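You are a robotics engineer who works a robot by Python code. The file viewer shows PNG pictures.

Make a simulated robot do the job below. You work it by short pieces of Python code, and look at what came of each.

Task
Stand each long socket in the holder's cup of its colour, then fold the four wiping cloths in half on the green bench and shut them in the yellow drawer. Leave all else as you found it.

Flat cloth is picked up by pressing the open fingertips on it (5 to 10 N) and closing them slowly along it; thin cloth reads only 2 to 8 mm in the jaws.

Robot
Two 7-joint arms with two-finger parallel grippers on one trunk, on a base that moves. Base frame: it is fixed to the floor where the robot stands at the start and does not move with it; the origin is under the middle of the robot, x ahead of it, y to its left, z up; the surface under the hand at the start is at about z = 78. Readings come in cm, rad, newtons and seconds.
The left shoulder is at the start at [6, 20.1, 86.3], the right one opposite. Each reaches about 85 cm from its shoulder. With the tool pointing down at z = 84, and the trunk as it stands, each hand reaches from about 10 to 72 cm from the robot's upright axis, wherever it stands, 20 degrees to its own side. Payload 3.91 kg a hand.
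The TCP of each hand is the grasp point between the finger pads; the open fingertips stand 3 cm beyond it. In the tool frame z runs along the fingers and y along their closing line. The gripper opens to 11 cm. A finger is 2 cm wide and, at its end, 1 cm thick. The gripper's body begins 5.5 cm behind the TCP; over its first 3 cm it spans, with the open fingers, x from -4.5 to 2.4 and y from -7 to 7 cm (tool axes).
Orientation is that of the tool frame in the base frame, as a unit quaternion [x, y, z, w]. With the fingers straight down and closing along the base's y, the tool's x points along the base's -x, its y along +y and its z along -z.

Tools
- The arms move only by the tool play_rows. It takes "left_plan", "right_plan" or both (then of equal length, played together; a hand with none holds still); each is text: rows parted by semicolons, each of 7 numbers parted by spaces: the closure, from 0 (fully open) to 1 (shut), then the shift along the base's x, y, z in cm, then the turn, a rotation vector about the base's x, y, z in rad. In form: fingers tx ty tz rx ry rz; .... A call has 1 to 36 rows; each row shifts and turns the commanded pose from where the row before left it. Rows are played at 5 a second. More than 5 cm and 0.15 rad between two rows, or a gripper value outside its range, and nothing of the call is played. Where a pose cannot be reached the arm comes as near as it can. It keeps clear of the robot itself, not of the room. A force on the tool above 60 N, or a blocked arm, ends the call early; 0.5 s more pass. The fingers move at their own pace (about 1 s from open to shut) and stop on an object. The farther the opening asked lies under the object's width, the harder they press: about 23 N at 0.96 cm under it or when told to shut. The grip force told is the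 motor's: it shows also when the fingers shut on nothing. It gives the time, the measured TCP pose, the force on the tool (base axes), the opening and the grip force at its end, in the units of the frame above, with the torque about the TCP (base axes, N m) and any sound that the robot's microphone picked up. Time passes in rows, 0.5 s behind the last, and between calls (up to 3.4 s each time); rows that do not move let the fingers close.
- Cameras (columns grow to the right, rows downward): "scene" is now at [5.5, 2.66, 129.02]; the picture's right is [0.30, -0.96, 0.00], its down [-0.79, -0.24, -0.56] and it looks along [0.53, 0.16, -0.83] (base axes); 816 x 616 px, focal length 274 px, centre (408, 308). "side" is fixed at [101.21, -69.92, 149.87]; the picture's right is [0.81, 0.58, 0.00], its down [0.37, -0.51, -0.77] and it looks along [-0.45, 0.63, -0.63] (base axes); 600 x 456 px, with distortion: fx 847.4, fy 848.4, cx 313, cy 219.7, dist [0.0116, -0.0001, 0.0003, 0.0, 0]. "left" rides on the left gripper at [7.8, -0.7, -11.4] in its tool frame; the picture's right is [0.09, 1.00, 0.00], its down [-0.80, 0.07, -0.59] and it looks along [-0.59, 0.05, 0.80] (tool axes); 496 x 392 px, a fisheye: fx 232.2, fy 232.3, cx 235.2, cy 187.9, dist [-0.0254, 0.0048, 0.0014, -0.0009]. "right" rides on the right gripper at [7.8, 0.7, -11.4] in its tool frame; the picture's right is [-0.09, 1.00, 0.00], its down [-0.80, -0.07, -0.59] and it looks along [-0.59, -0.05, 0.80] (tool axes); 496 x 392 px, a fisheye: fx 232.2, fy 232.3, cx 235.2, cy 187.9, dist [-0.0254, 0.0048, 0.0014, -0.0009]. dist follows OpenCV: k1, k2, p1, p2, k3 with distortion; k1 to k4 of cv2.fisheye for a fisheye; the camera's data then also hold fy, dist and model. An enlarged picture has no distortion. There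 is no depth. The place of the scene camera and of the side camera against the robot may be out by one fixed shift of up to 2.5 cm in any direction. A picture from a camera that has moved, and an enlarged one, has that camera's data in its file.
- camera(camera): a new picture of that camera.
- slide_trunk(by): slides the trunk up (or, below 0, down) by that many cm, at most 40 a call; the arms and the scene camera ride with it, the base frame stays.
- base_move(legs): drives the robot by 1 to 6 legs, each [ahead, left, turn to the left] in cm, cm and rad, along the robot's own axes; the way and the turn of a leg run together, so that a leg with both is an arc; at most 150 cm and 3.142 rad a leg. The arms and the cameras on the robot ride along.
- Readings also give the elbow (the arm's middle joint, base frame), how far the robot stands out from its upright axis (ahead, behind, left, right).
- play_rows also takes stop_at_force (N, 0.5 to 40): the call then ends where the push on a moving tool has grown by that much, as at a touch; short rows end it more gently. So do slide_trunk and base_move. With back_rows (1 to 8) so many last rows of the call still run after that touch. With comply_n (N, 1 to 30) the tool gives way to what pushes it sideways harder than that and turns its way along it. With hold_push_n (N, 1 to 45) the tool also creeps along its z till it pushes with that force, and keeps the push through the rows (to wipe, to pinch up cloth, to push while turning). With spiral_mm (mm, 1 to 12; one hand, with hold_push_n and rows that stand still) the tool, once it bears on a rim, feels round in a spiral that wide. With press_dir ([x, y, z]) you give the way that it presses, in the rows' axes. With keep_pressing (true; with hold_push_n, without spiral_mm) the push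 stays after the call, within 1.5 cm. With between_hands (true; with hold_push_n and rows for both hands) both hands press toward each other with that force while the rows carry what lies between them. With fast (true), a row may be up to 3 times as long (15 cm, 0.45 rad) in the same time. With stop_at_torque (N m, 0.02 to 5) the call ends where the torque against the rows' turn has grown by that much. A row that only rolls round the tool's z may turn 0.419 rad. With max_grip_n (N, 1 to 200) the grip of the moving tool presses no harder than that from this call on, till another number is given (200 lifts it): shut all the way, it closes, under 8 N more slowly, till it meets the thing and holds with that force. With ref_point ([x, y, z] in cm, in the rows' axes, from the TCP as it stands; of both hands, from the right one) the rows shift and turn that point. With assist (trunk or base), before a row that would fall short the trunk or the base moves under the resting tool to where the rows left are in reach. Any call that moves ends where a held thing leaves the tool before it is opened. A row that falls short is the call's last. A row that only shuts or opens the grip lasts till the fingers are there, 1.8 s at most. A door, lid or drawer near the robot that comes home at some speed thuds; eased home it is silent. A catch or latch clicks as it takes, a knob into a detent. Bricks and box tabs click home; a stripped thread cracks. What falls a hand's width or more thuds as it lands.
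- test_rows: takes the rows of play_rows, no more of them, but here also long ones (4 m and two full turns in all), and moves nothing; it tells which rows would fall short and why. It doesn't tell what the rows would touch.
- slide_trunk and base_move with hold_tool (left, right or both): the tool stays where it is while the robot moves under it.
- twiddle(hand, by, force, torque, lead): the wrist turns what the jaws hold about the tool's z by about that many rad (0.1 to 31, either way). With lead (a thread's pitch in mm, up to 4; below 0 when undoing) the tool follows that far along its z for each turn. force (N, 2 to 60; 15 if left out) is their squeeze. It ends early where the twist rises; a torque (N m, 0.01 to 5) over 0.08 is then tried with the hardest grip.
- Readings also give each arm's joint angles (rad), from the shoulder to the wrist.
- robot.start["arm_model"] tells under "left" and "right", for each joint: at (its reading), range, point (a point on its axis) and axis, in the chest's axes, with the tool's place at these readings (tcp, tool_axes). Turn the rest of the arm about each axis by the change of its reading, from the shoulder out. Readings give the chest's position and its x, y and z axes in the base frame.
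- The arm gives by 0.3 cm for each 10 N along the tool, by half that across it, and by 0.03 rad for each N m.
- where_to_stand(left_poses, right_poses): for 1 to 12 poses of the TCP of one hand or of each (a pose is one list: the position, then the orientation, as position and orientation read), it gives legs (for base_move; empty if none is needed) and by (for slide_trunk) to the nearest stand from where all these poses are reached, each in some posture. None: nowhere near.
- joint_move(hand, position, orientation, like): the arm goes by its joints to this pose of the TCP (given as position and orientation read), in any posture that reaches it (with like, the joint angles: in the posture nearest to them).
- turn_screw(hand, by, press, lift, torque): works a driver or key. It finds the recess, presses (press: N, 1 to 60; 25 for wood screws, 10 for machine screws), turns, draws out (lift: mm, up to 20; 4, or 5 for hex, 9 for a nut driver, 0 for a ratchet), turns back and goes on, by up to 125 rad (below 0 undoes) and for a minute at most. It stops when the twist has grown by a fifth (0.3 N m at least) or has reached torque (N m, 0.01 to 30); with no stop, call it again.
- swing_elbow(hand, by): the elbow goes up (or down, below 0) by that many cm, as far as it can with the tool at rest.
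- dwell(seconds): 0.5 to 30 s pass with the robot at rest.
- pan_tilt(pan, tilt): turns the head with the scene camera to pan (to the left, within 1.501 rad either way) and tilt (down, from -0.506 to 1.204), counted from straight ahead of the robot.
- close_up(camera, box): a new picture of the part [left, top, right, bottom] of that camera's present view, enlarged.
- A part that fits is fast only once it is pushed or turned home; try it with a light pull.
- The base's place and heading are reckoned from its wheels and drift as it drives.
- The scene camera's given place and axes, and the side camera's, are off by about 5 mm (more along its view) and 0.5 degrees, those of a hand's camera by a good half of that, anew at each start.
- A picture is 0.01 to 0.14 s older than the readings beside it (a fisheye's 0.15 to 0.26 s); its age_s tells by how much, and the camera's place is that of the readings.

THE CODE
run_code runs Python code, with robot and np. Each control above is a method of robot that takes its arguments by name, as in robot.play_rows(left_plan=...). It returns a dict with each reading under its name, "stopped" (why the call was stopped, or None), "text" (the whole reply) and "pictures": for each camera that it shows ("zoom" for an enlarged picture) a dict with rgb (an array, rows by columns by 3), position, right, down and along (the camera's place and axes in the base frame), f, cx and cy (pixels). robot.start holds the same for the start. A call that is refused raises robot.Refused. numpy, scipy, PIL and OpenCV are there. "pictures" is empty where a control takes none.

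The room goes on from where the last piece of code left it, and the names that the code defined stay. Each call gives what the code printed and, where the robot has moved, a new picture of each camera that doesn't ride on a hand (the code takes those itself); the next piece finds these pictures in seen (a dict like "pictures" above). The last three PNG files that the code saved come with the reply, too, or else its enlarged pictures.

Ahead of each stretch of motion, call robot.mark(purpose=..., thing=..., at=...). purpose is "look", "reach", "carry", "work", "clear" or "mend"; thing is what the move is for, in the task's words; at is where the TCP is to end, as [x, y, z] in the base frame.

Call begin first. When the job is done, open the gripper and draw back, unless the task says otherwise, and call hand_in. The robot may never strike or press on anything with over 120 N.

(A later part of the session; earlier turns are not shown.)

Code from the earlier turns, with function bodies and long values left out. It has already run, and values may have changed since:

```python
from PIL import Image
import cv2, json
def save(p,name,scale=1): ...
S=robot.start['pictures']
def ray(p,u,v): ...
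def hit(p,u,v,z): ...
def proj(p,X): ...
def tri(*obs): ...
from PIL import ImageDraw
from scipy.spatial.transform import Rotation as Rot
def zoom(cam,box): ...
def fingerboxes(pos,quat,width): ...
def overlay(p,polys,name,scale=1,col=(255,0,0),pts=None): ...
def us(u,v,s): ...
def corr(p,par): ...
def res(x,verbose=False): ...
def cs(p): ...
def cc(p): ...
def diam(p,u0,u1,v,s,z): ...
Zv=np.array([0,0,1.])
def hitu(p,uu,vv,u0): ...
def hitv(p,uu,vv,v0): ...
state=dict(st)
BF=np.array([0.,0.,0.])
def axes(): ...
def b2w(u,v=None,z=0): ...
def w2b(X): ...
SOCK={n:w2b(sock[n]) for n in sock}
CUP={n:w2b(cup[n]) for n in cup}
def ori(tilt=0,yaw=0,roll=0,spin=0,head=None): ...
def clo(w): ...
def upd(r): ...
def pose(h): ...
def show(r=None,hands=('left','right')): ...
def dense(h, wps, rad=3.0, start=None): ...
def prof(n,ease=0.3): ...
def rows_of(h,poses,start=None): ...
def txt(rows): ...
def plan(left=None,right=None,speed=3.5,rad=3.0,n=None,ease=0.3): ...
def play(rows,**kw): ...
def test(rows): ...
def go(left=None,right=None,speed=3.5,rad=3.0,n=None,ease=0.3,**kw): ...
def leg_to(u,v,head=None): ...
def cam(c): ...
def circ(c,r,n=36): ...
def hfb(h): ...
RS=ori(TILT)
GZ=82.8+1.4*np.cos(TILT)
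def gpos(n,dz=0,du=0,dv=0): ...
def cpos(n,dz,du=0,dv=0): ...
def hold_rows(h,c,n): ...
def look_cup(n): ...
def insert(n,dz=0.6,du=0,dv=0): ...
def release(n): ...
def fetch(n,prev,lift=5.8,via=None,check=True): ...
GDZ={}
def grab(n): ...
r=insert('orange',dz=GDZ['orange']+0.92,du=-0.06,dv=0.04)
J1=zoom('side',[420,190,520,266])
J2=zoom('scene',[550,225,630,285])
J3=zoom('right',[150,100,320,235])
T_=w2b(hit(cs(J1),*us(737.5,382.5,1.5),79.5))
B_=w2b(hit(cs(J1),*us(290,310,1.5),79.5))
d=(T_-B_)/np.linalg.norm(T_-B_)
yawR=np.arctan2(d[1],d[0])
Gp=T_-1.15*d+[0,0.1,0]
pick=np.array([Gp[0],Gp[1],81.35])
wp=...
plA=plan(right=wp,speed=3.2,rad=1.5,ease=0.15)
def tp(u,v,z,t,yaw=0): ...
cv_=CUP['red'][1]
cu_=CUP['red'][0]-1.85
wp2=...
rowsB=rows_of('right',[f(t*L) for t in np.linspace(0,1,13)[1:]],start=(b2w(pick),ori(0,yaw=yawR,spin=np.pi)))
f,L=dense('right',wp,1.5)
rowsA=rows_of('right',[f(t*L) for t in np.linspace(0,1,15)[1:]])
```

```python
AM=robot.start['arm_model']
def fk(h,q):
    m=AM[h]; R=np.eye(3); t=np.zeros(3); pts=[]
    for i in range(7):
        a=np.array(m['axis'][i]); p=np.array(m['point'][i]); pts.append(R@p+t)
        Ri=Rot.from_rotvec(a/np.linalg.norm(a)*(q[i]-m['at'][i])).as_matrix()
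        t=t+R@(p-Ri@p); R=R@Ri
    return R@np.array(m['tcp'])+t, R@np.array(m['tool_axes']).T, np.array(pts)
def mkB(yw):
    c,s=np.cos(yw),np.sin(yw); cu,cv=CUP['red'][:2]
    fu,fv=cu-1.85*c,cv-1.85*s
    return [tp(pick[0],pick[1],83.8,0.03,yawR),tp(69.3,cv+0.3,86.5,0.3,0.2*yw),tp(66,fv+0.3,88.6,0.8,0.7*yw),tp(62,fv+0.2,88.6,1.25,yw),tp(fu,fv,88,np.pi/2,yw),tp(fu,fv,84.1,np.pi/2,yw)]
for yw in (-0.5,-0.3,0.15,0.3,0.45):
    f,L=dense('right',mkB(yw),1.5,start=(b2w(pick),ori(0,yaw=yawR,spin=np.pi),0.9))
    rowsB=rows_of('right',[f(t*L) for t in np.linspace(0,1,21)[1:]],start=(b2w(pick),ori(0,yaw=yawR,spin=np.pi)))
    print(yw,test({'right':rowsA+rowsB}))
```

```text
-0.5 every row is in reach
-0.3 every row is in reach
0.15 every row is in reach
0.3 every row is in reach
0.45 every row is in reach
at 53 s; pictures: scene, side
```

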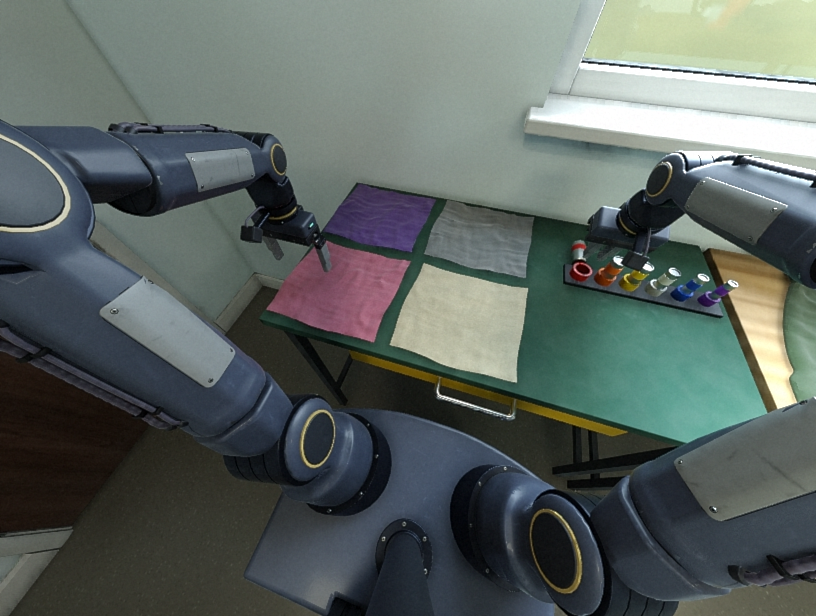

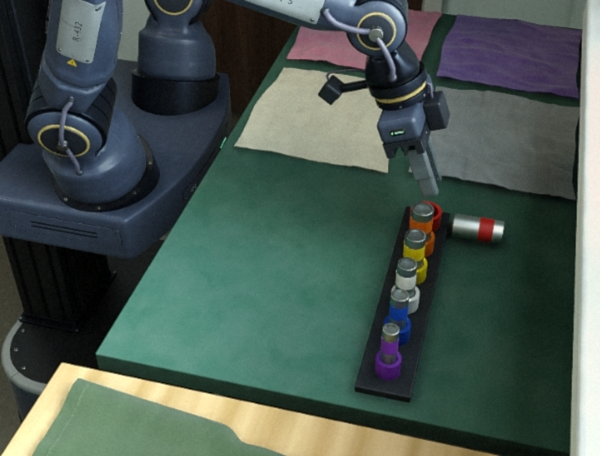

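```python
robot.mark(purpose='mend',thing='red socket',at=list(b2w(pick)))
plA=plan(right=wp,speed=3.4,rad=1.5,ease=0.15); print(len(plA['right']),np.linalg.norm(np.array(plA['right'])[:,4:],axis=1).max())
r=play(plA); show(r,['right']); print(pick, state['right_joint angles'])
J1=zoom('side',[400,120,600,272]); overlay(cs(J1),hfb('right'),'a.png',1.5)
pr=cam('right'); save(pr,'b.png',2)
```

```text
29 0.13484425142589374
stopped: None
right b [ 70.18 -15.77  81.29] zax [-0. -0. -1.] w 5.1 gf 0.0 F [-0.06  0.13  0.1 ] elb [ 39.13 -20.3  102.3 ]
[ 70.14 -15.68  81.35] [0.077, 1.014, 0.349, 0.648, -0.646, 1.555, -2.995]
at 59 s; pictures: scene, side, a.png, b.png
```

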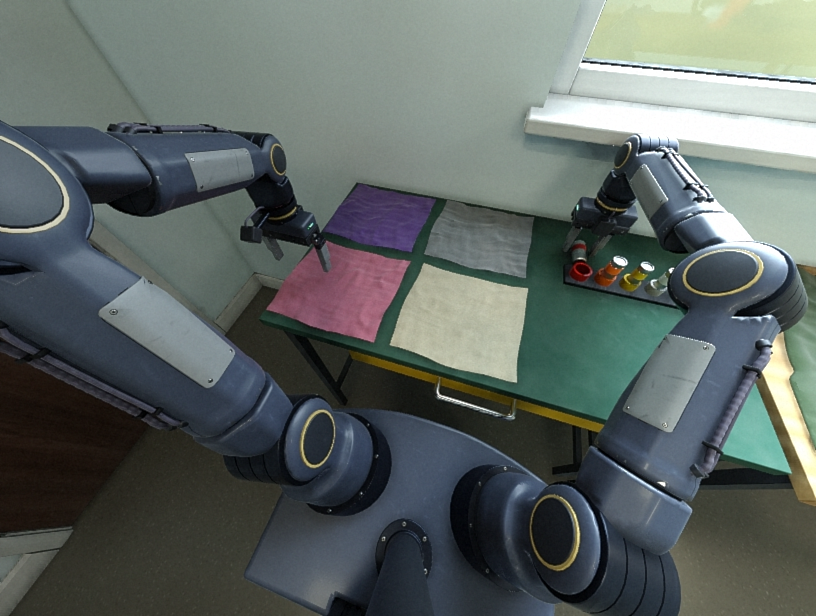

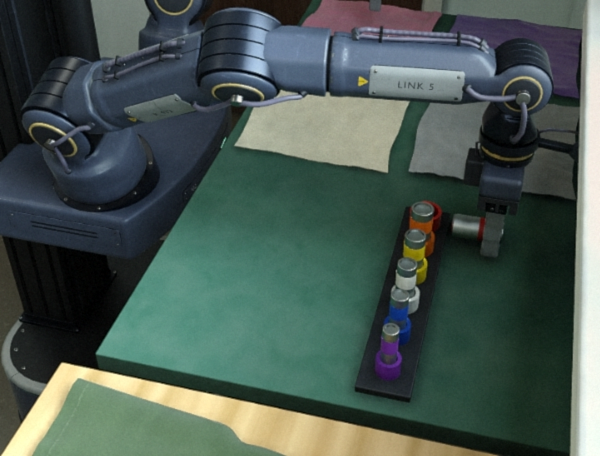

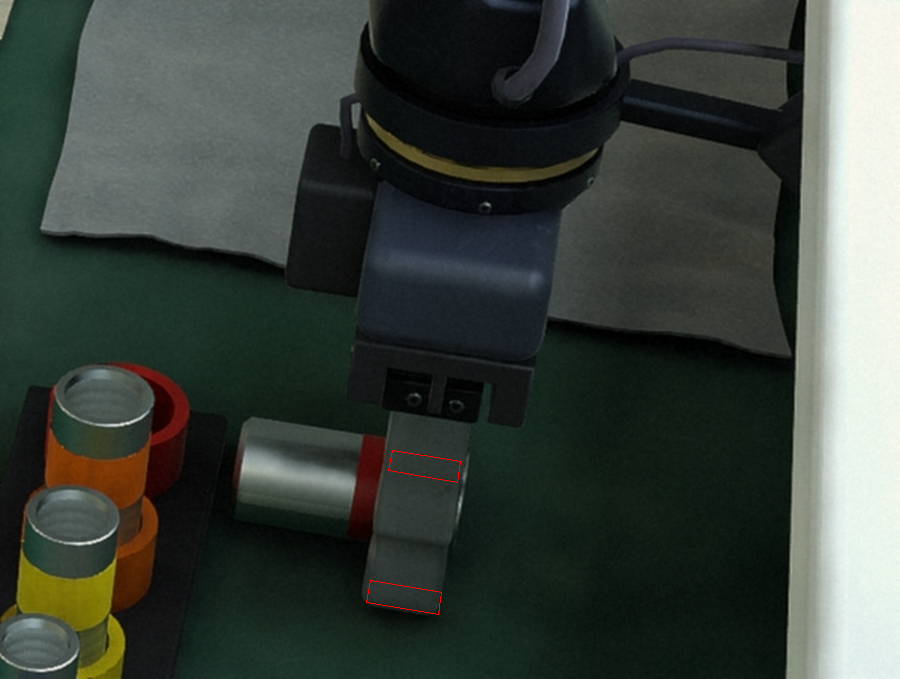

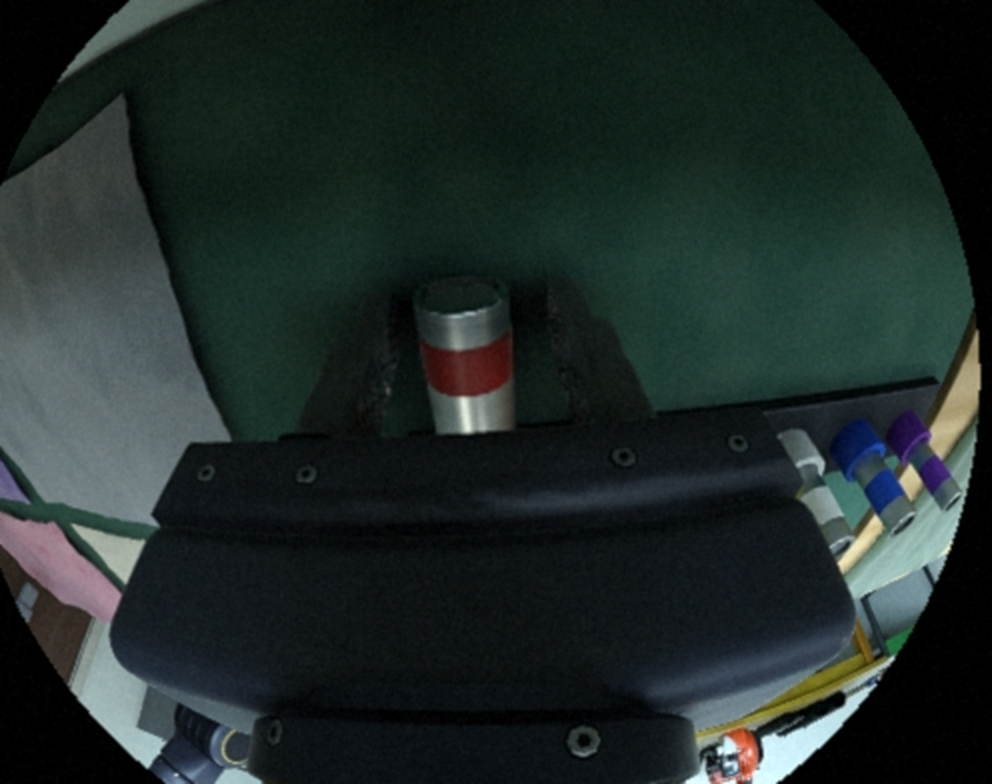

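```python
r=play(hold_rows('right',1.0,1)); show(r,['right'])
assert abs(state['right_width']-3.0)<0.3
gz=pose('right')[0][2]; print('socket axis beyond TCP',gz-79.5)
AX=gz-79.5
def mkB(yw,zend):
    c,s=np.cos(yw),np.sin(yw); cu,cv=CUP['red'][:2]
    fu,fv=cu-AX*c,cv-AX*s
    return [tp(pick[0],pick[1],83.8,0.03,yawR),tp(69.3,cv+0.3,86.5,0.3,0.2*yw),tp(66,fv+0.4,88.6,0.8,0.7*yw),tp(62,fv+0.3,88.6,1.25,yw),tp(fu,fv,88,np.pi/2,yw),tp(fu,fv,zend,np.pi/2,yw)]
YW=0.25
wB=mkB(YW,86.8)
plB=plan(right=wB,speed=2.2,rad=1.5,ease=0.2); print(len(plB['right']))
t=test(plB); print(t); assert 'every row' in t
robot.mark(purpose='mend',thing='red socket',at=list(wB[-1][0]-[0,0,2.6]))
r=play(plB); show(r,['right']); print(w2b(wB[-1][0]),state['right_joint angles'])
def look_red():
    p,R=pose('right'); G=p+R.apply([0,0,AX]); bot=G+R.apply([-5.2,0,0])
    print('bottom',w2b(bot),'cup',CUP['red'],'axis',R.apply([1,0,0]))
    polys=[circ(bot,1.3),circ(G+R.apply([1.1,0,0]),1.5),circ(b2w(CUP['red']),1.6)]
    c=proj(cs(S['side']),b2w(CUP['red'])+[0,0,2.5])[0]
    a=zoom('side',[int(c[0]-50),int(c[1]-38),int(c[0]+50),int(c[1]+38)]); overlay(cs(a),polys,'a.png',1.5)
    c=proj(cc(seen['scene']),b2w(CUP['red'])+[0,0,2.5])[0]
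    b=zoom('scene',[int(c[0]-40),int(c[1]-30),int(c[0]+40),int(c[1]+30)]); overlay(cc(b),polys,'b.png',1.1)
    b=zoom('right',[170,110,300,215]); overlay(b,polys,'c.png',1.8)
look_red()
```

```text
stopped: None
right b [ 70.17 -15.66  81.33] zax [-0. -0. -1.] w 2.92 gf 23.2 F [-0.59  0.98  0.2 ] elb [ 39.17 -20.21 102.3 ]
socket axis beyond TCP 1.8299999999999983
24
every row is in reach
stopped: None
right b [ 59.62 -16.09  86.7 ] zax [0.97 0.26 0.  ] w 2.92 gf 22.7 F [-0.13 -0.06 -1.4 ] elb [ 26.29 -20.86 114.9 ]
[ 59.6  -15.96  86.8 ] [-0.101, 0.49, -0.457, 2.166, -0.609, -1.154, -3.009]
bottom [ 61.39 -15.62  81.5 ] cup [ 61.38 -15.51  80.88] axis [0. 0. 1.]
at 65 s; pictures: scene, side, a.png, b.png, c.png
```

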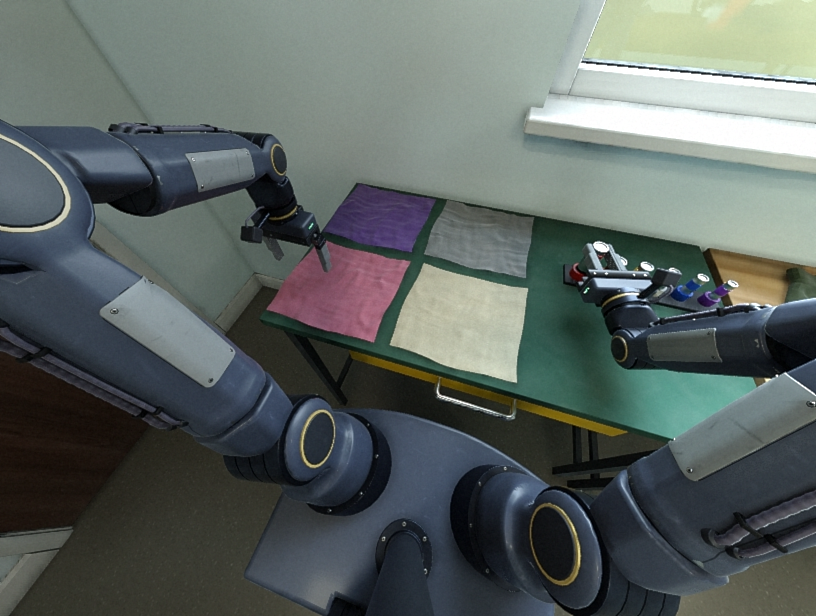

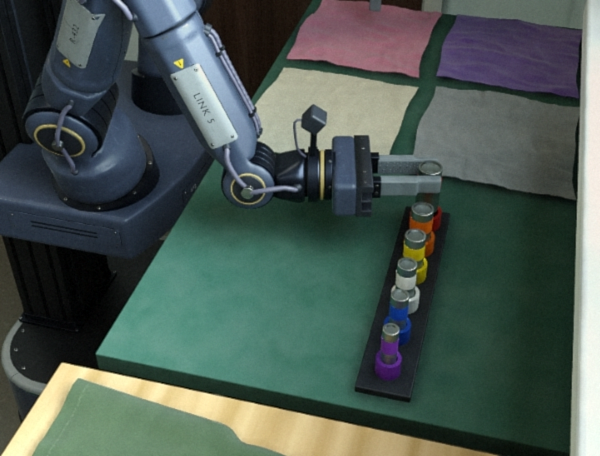

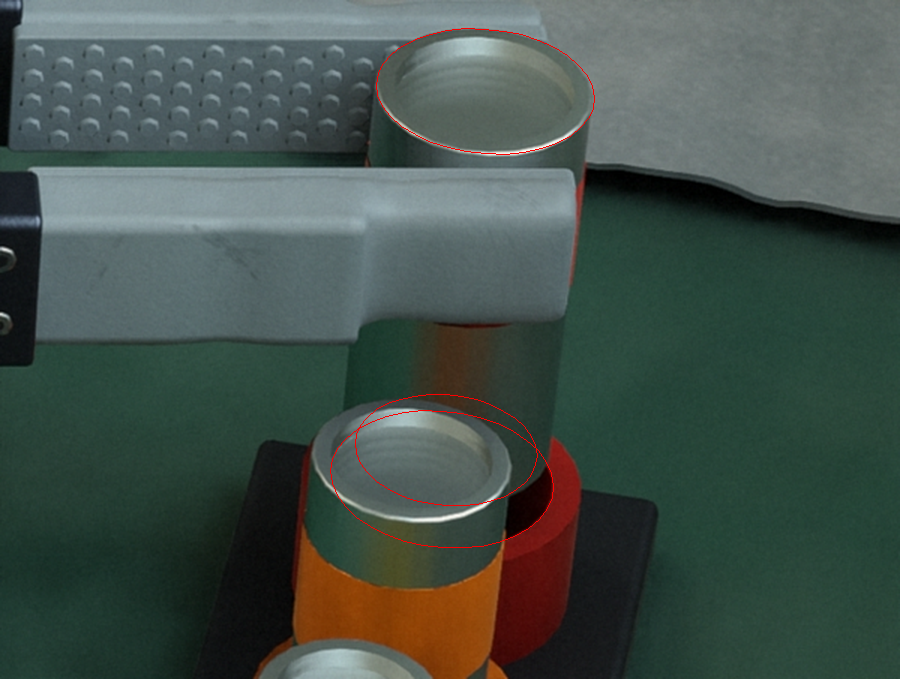

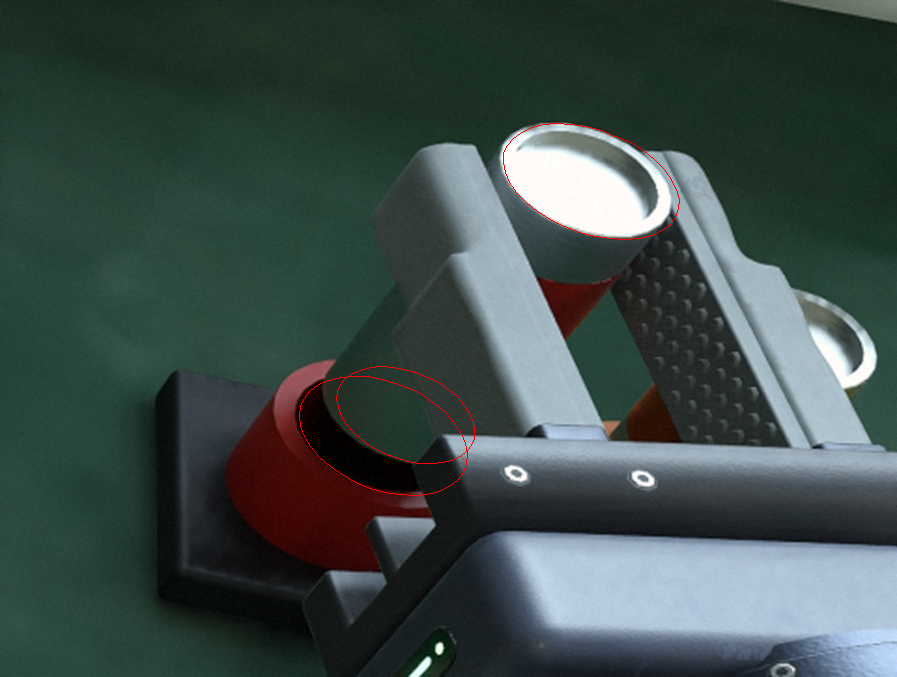

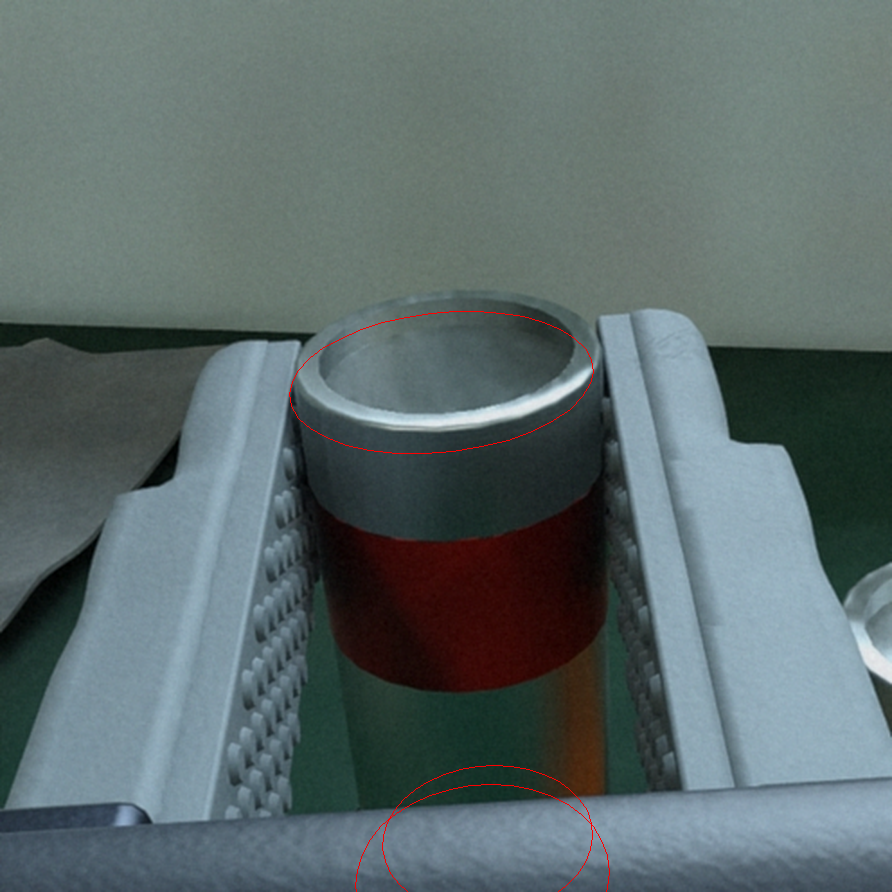

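```python
Rr_=wB[-1][1]; e=w2b(wB[-1][0])
r=go(right=[(b2w(e[0],e[1]-0.03,86.3),Rr_,None),(b2w(e[0],e[1]-0.03,84.15),Rr_,None)],n=8,rad=0.2,stop_at_force=5); show(r,['right'])
look_red()
```

```text
stopped: None
right b [ 59.57 -15.95  84.19] zax [0.97 0.25 0.  ] w 2.92 gf 22.9 F [-0.26 -0.12 -1.4 ] elb [ 29.21 -19.08 113.6 ]
bottom [ 61.34 -15.5   78.99] cup [ 61.38 -15.51  80.88] axis [0. 0. 1.]
at 67 s; pictures: scene, side, a.png, b.png, c.png
```

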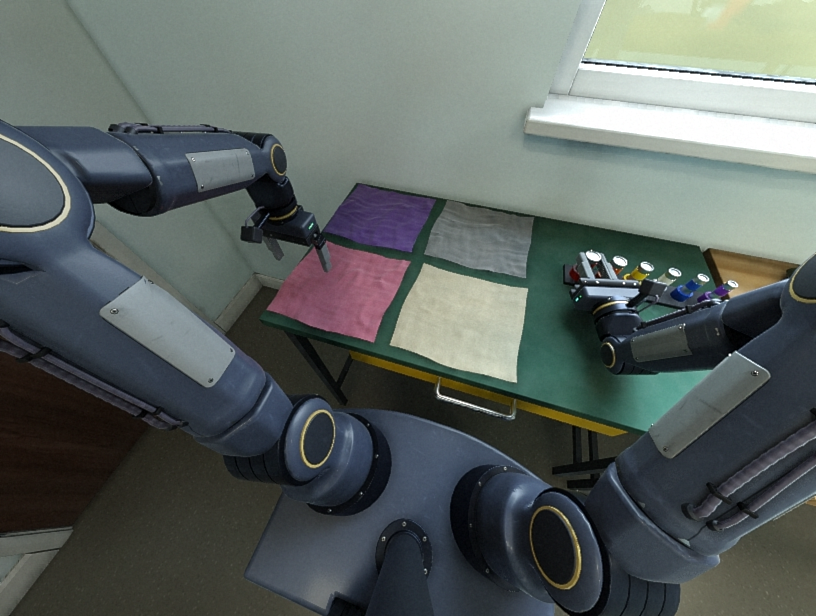

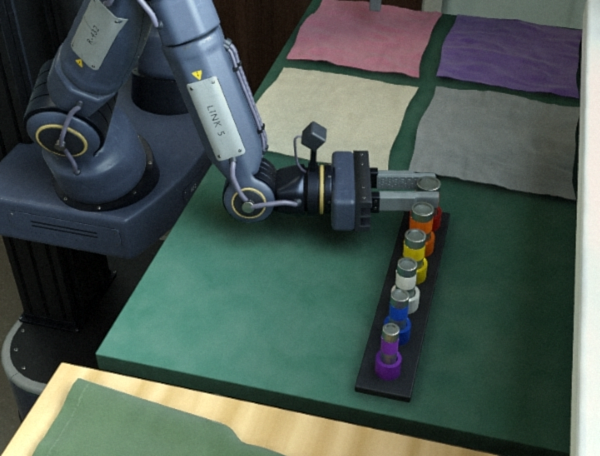

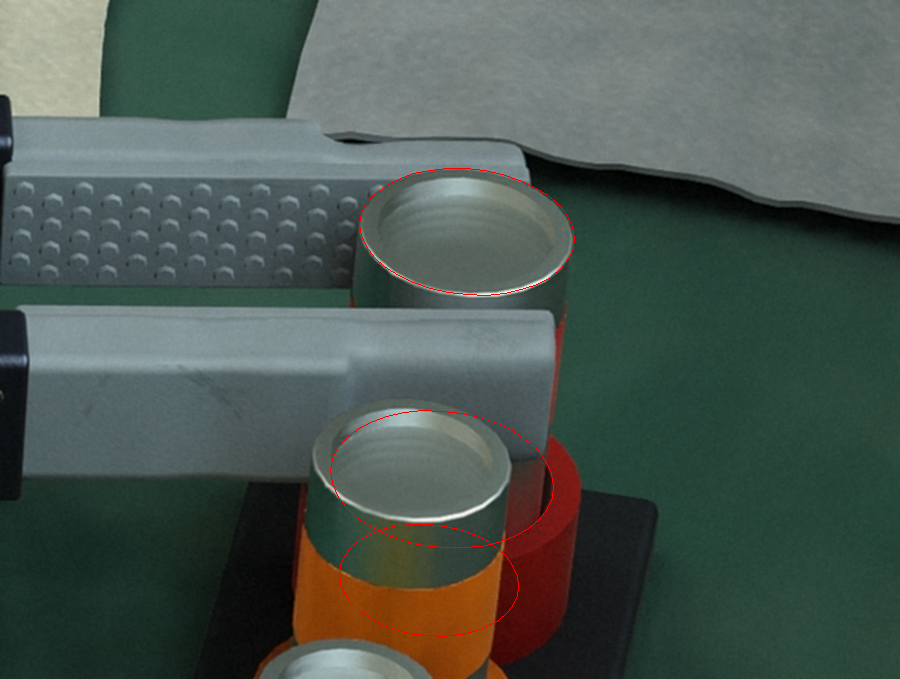

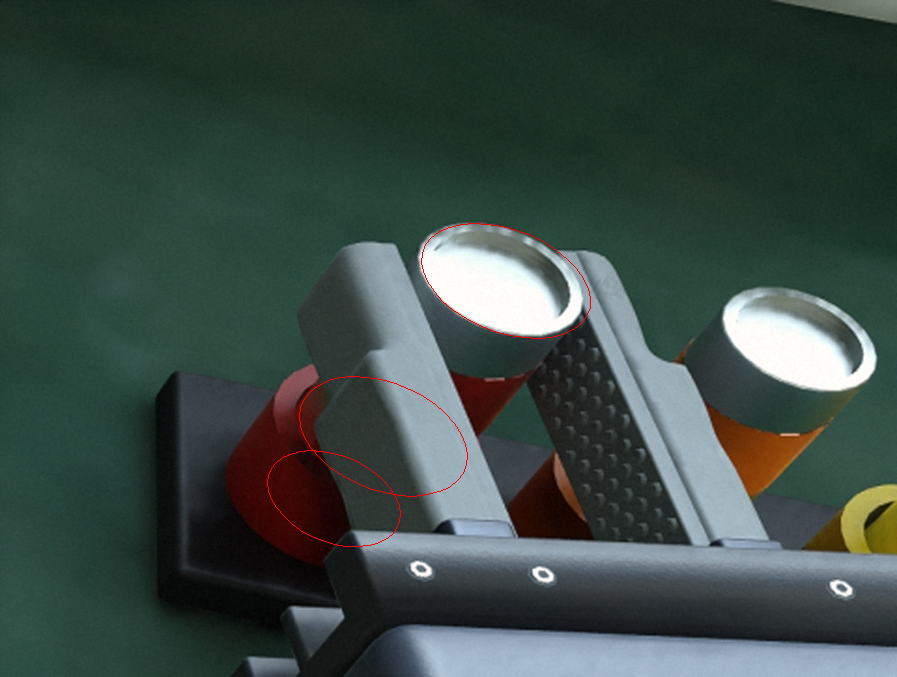

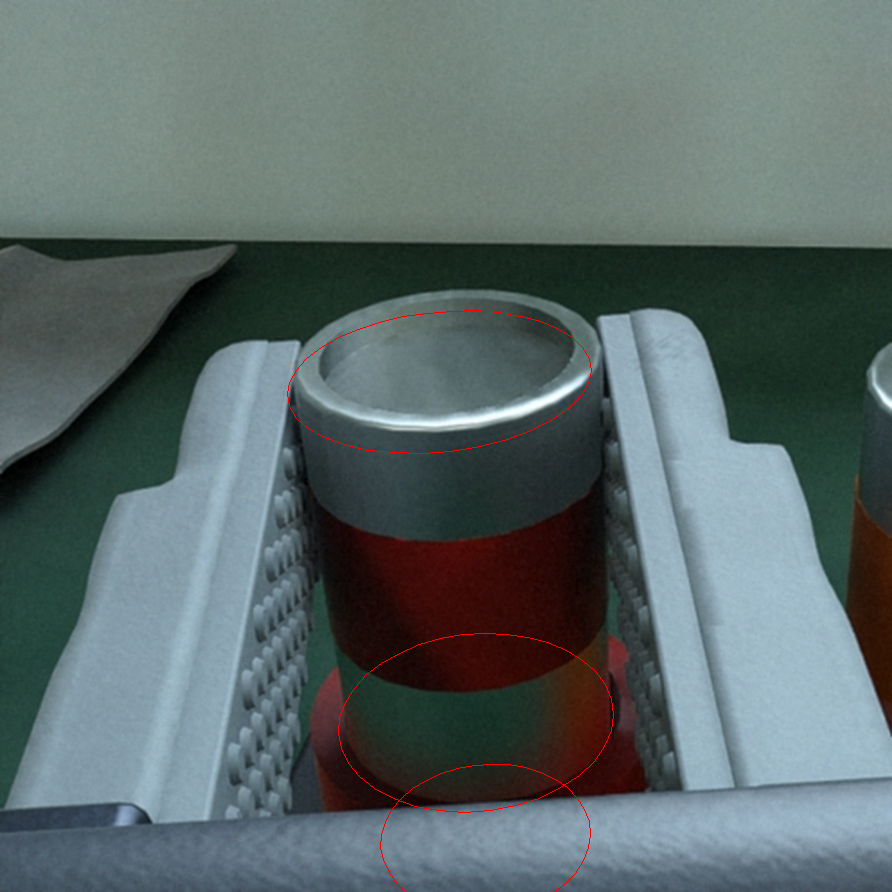

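```python
def topview(p,u0=25,u1=86,v0=-48,v1=53,z=78.25,s=10,grid=True,name=None):
    us_=np.arange(u1,u0,-1/s); vs_=np.arange(v1,v0,-1/s)
    UU,VV=np.meshgrid(us_,vs_,indexing='ij'); a,b=axes()
    X=(UU.ravel()[:,None]+BF[0])*a+(VV.ravel()[:,None]+BF[1])*b+z*Zv
    uv=proj(p,X).astype(np.float32)
    im=cv2.remap(p['rgb'],uv[:,0].reshape(UU.shape),uv[:,1].reshape(UU.shape),cv2.INTER_CUBIC)
    if name:
        I=Image.fromarray(im); d=ImageDraw.Draw(I,'RGBA')
        if grid:
            for u in range(int(np.ceil(u0/5))*5,int(u1)+1,5): d.line([0,(u1-u)*s,I.width,(u1-u)*s],fill=(255,255,255,55)); d.text((2,(u1-u)*s),str(u),fill=(255,255,0,255))
            for v in range(int(np.ceil(v0/5))*5,int(v1)+1,5): d.line([(v1-v)*s,0,(v1-v)*s,I.height],fill=(255,255,255,55)); d.text(((v1-v)*s+2,2),str(v),fill=(255,255,0,255))
        I.save(name)
    return im
def bzoom(camn,u0,u1,v0,v1,z=78.2,z1=None):
    p=(cc if camn=='scene' else cs)(seen[camn]); uv=proj(p,[b2w(u,v,zz) for u in(u0,u1) for v in(v0,v1) for zz in (z,z if z1 is None else z1)])
    H,W=p['rgb'].shape[:2]; lo=np.clip(uv.min(0),0,[W,H]); hi=np.clip(uv.max(0),0,[W,H])
    return (cc if camn=='scene' else cs)(zoom(camn,[int(lo[0]),int(lo[1]),int(hi[0]),int(hi[1])]))
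K1=bzoom('scene',28,84,-8,52); topview(K1,27,85,-10,53,s=15,name='a.png')
K2=bzoom('side',28,84,-8,52); topview(K2,27,85,-10,53,s=15,name='b.png')
```

```text
at 67 s; pictures: a.png, b.png
```

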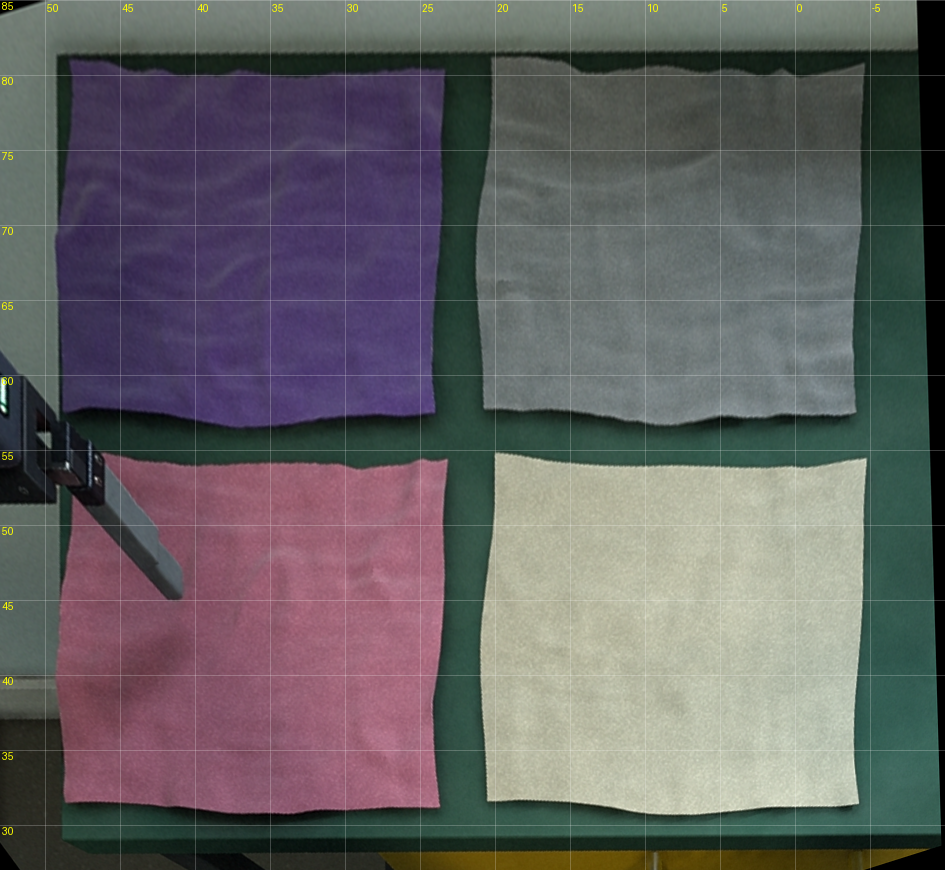

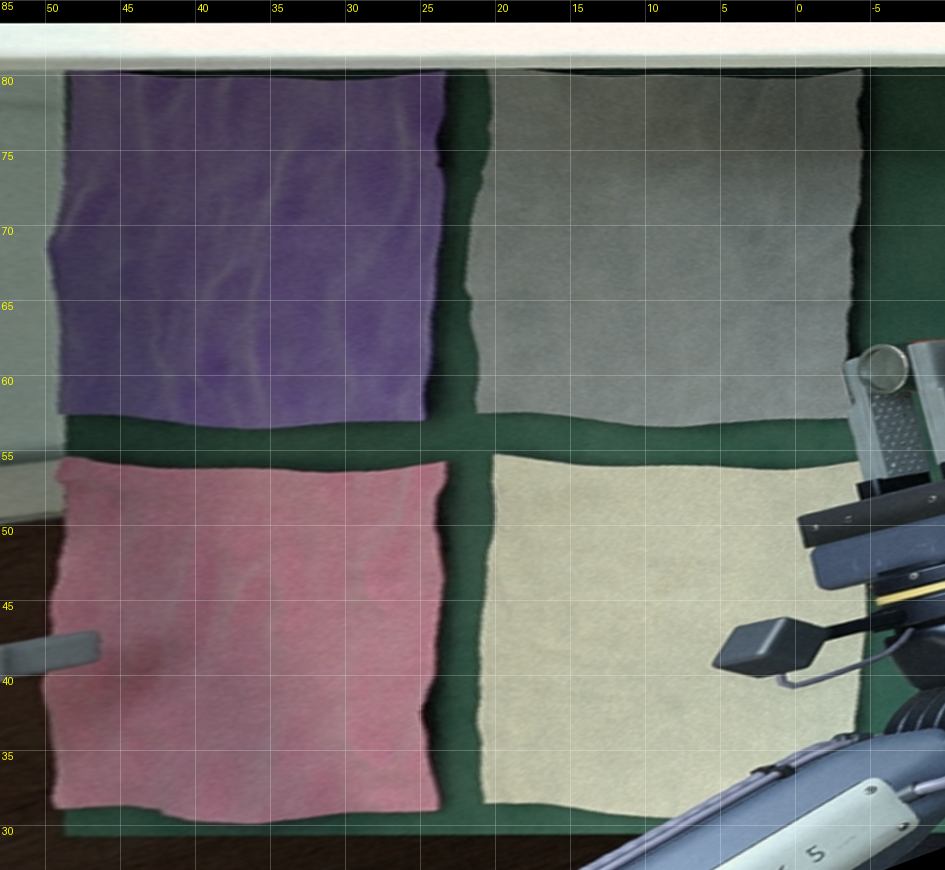

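```python
robot.mark(purpose='clear',thing='red socket',at=list(b2w(55,-15,89)))
r=play(hold_rows('right',clo(3.9),1)); show(r,['right'])
RL=ori(0,spin=-np.pi/2); RR=ori(0,spin=np.pi/2)
W0=4.6
wr=[(b2w(58.3,-16.3,88.2),Rr_,None),(b2w(54,-13,91),ori(1.15,yaw=0.3,spin=np.pi-0.3),clo(W0)),(b2w(47,-5,90),ori(0.5,yaw=0.25,spin=2.0),None),(b2w(42.5,0.2,85),RR,None),(b2w(42.5,0.2,81.9),RR,None)]
wl=[(b2w(43,30,87),ori(0,spin=-0.8),clo(7)),(b2w(42.8,16.2,85),RL,clo(W0)),(b2w(42.8,16.2,81.9),RL,None)]
pl=plan(left=wl,right=wr,speed=3.0,rad=2.5,ease=0.2); print(len(pl['right']),np.linalg.norm(np.array(pl['right'])[:,4:],axis=1).max())
t=test(pl); print(t)
if 'every row' in t:
    robot.mark(purpose='reach',thing='cream wiping cloth',at=list(wr[-1][0]))
    r=play(pl); show(r); print(state['right_joint angles'],state['left_joint angles'])
    save(zoom('side',[360,190,480,400]),'a.png',1.3)
```

```text
stopped: None
right b [ 59.57 -15.96  84.25] zax [0.97 0.25 0.  ] w 3.92 gf 0.1 F [-0.54 -0.01  0.3 ] elb [ 29.12 -19.05 113.7 ]
28 0.11689658379322951
every row is in reach
stopped: None
left b [42.74 16.13 81.94] zax [ 0.  0. -1.] w 4.6 gf 0.1 F [ 0.32 -0.01  0.3 ] elb [ 23.21  36.09 116.5 ]
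right b [42.39  0.21 81.84] zax [-0.01 -0.01 -1.  ] w 4.42 gf 0.0 F [0.  0.  0.1] elb [ 16.01  -3.76 118.6 ]
[-1.283, 0.625, -1.065, 1.899, 0.232, 1.033, -1.421] [-0.216, 0.401, 0.332, 1.895, -0.487, 1.105, -0.766]
at 76 s; pictures: scene, side, a.png
```

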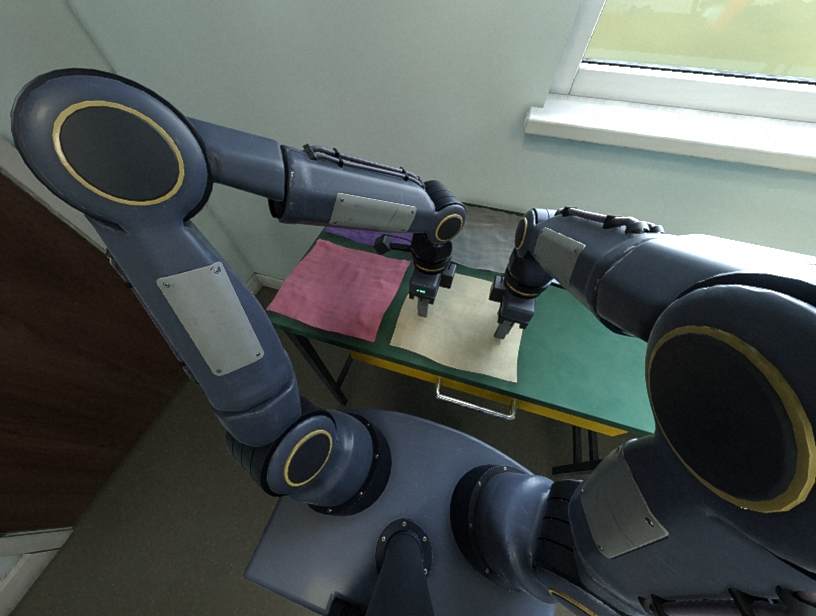

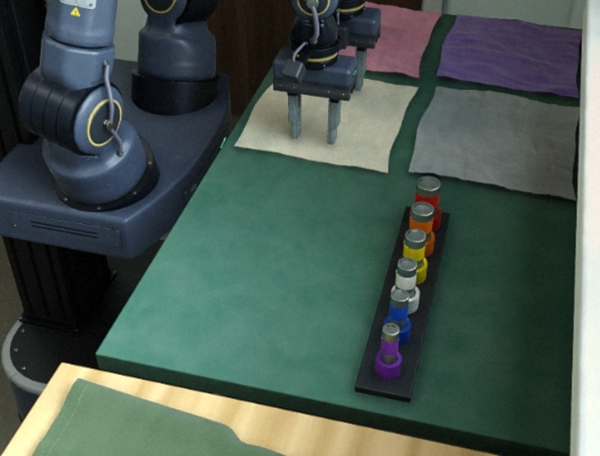

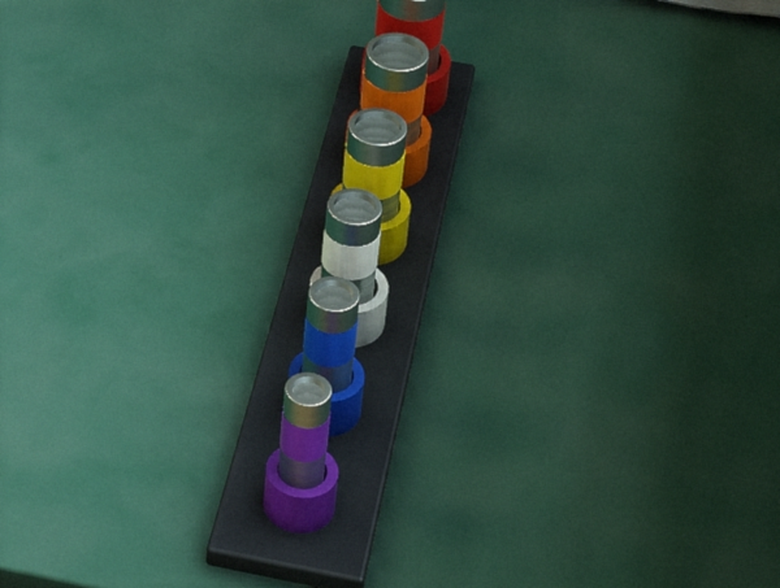

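```python
def pinch(w0,tl,tr,push=7,nclose=9,shift=0.0,settle=4,zc=81.25):
    rows={}
    for h,t in(('left',tl),('right',tr)):
        if t is None: continue
        p,R=pose(h); d=b2w(t[0],t[1],zc)-p; rv=((RL if h=='left' else RR)*R.inv()).as_rotvec() if len(t)<3 else (t[2]*R.inv()).as_rotvec()
        rr=[[clo(w0),*(d*k),*(rv*k)] for k in(0.6,0.4)]+[[clo(w0),0,0,0,0,0,0]]*settle
        su=axes()[0]*shift/nclose
        rr+=[[clo(w0*(1-(i+1)/nclose)),*su,0,0,0] for i in range(nclose)]+[[1,0,0,0,0,0,0]]*3
        rows[h]=rr
    r=play(rows,hold_push_n=push); show(r); return r
robot.mark(purpose='work',thing='cream wiping cloth',at=list(b2w(42.5,0.2,81.2)))
r=pinch(W0,(42.8,16.2),(42.5,0.2)); print(r['text'])
save(zoom('side',[230,70,430,190]),'a.png',1.6)
save(cam('right'),'b.png',1.6); save(cam('left'),'c.png',1.6)
```

```text
stopped: None
left b [42.8  16.22 81.14] zax [-0. -0. -1.] w 0.65 gf 2.7 F [-0.35  0.77  8.5 ] elb [ 23.62  36.04 116.4 ]
right b [42.59  0.27 81.12] zax [ 0.  0. -1.] w 0.23 gf 23.3 F [-0.26 -0.97  6.3 ] elb [ 16.46  -3.72 118.5 ]
clock: 85.3
left_position: [34.19, 30.43, 81.14]
left_orientation: [0.565, 0.825, -0.001, 0.001]
left_force: [-0.6, 0.6, 8.5]
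left_mean force: [-0.21, 0.48, 7.21]
left_wrist_torque: [0.02, 0.04, 0.02]
left_width: 0.65
left_grasp_force: 2.7
left_joint angles: [-0.209, 0.414, 0.325, 1.904, -0.492, 1.08, -0.761]
left_elbow: [9.2, 42.1, 116.4]
right_position: [39.69, 15.46, 81.12]
right_orientation: [0.824, -0.566, -0.001, -0.001]
right_force: [0.1, -1.0, 6.3]
right_mean force: [-0.16, -0.88, 7.34]
right_wrist_torque: [-0.04, 0.01, 0.01]
right_width: 0.23
right_grasp_force: 23.3
right_joint angles: [-1.26, 0.63, -1.042, 1.909, 0.239, 1.0, -1.424]
right_elbow: [16.7, 2.4, 118.5]
left joints allow a turn about the tool's z of: [2.793, -4.887]
right joints allow a turn about the tool's z of: [5.236, -1.92]
trunk travel left (down, up): [-30.7, 28.3]
robot x, y, heading: [1.22, 8.97, 0.372]
stands out: [44.0, 29.0, 35.0, 29.0]
chest position: [1.33, 9.05, 86.29]
chest axes: [[0.9331, 0.3595, -0.0009], [-0.3595, 0.9331, -0.0003], [0.0007, 0.0006, 1.0]]
head pan, tilt: [0.3, 0.977]
at 85 s; pictures: scene, side, a.png, b.png, c.png
```

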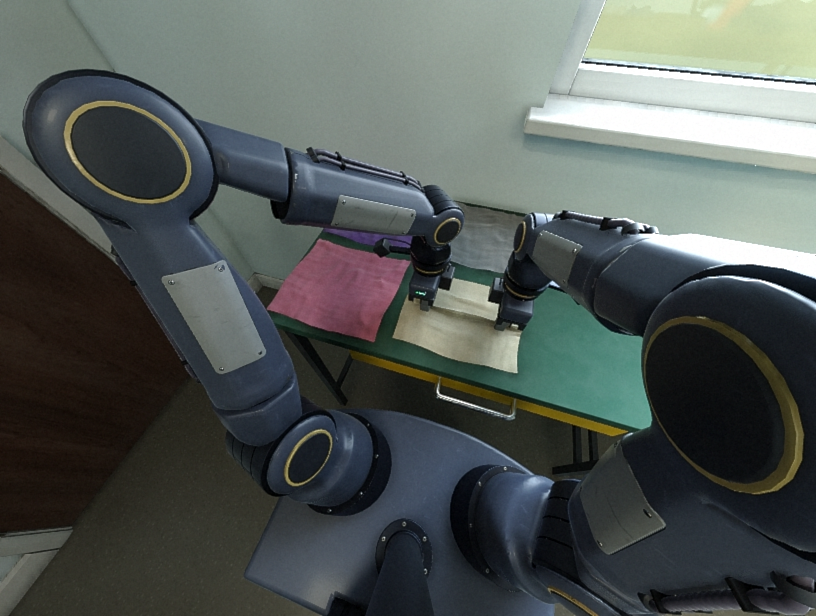

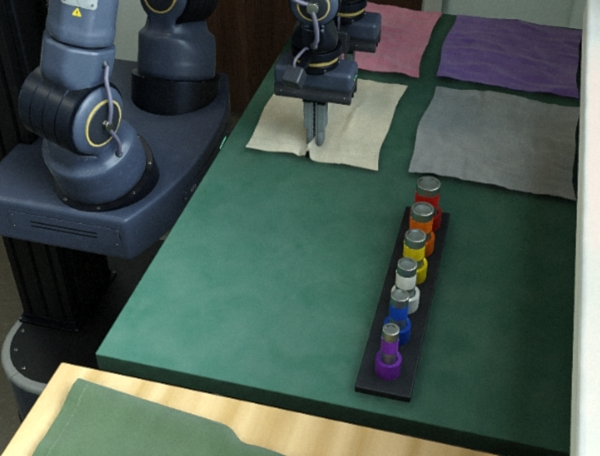

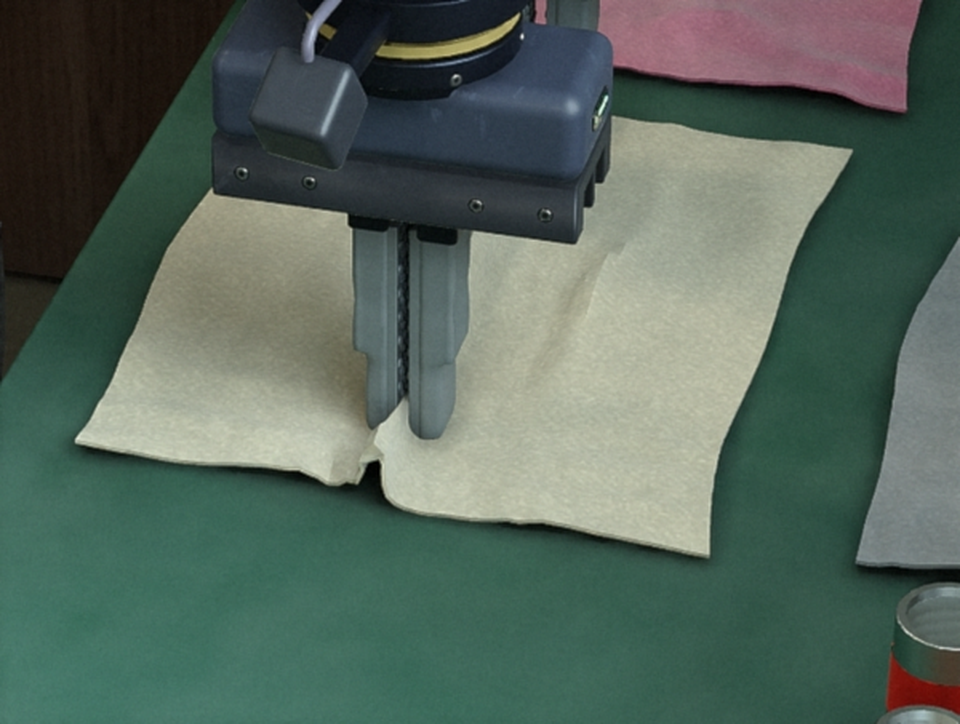

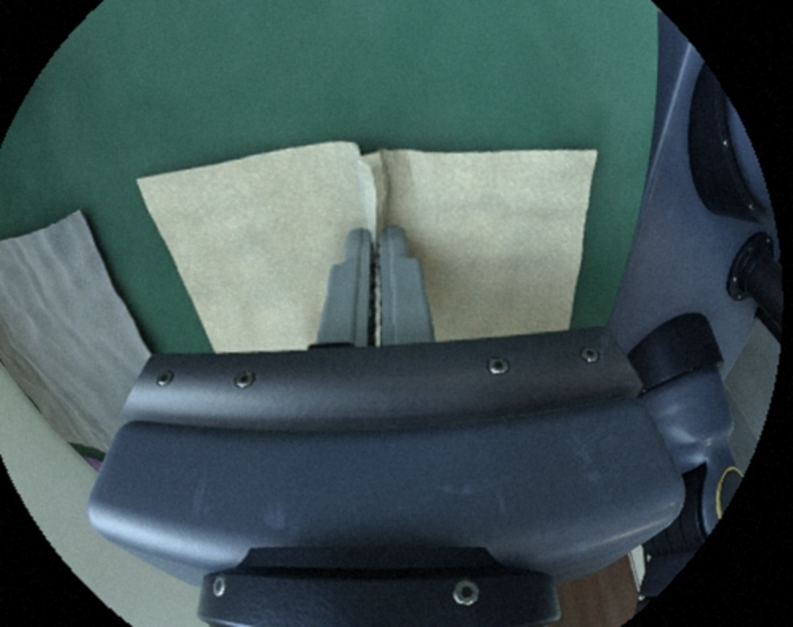

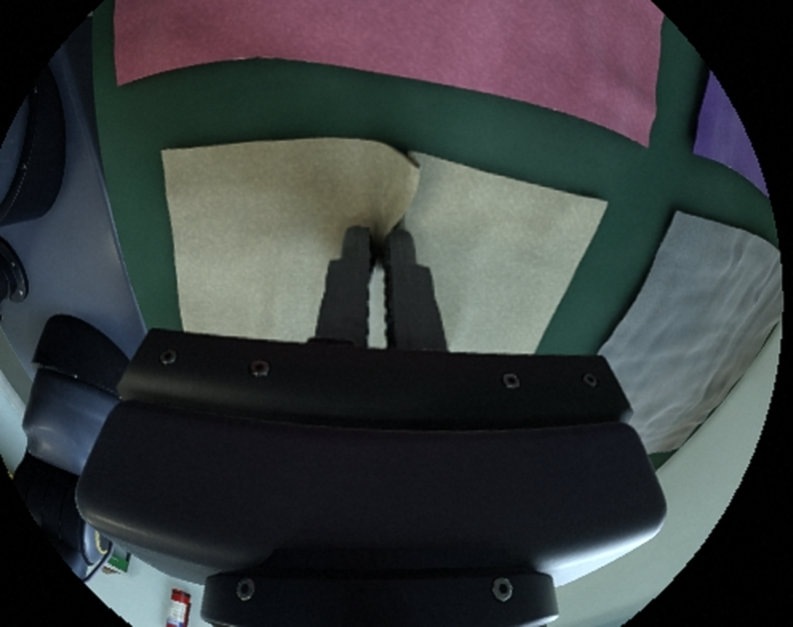

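```python
rr=robot.camera(camera='left'); print(rr['text']); 
save(zoom('left',[180,70,300,190]),'a.png',1.6)
save(zoom('scene',[385,265,545,380]),'b.png',1.2)
save(zoom('right',[180,70,300,190]),'c.png',1.6)
```

```text
taken
at 85 s; pictures: a.png, b.png, c.png
```

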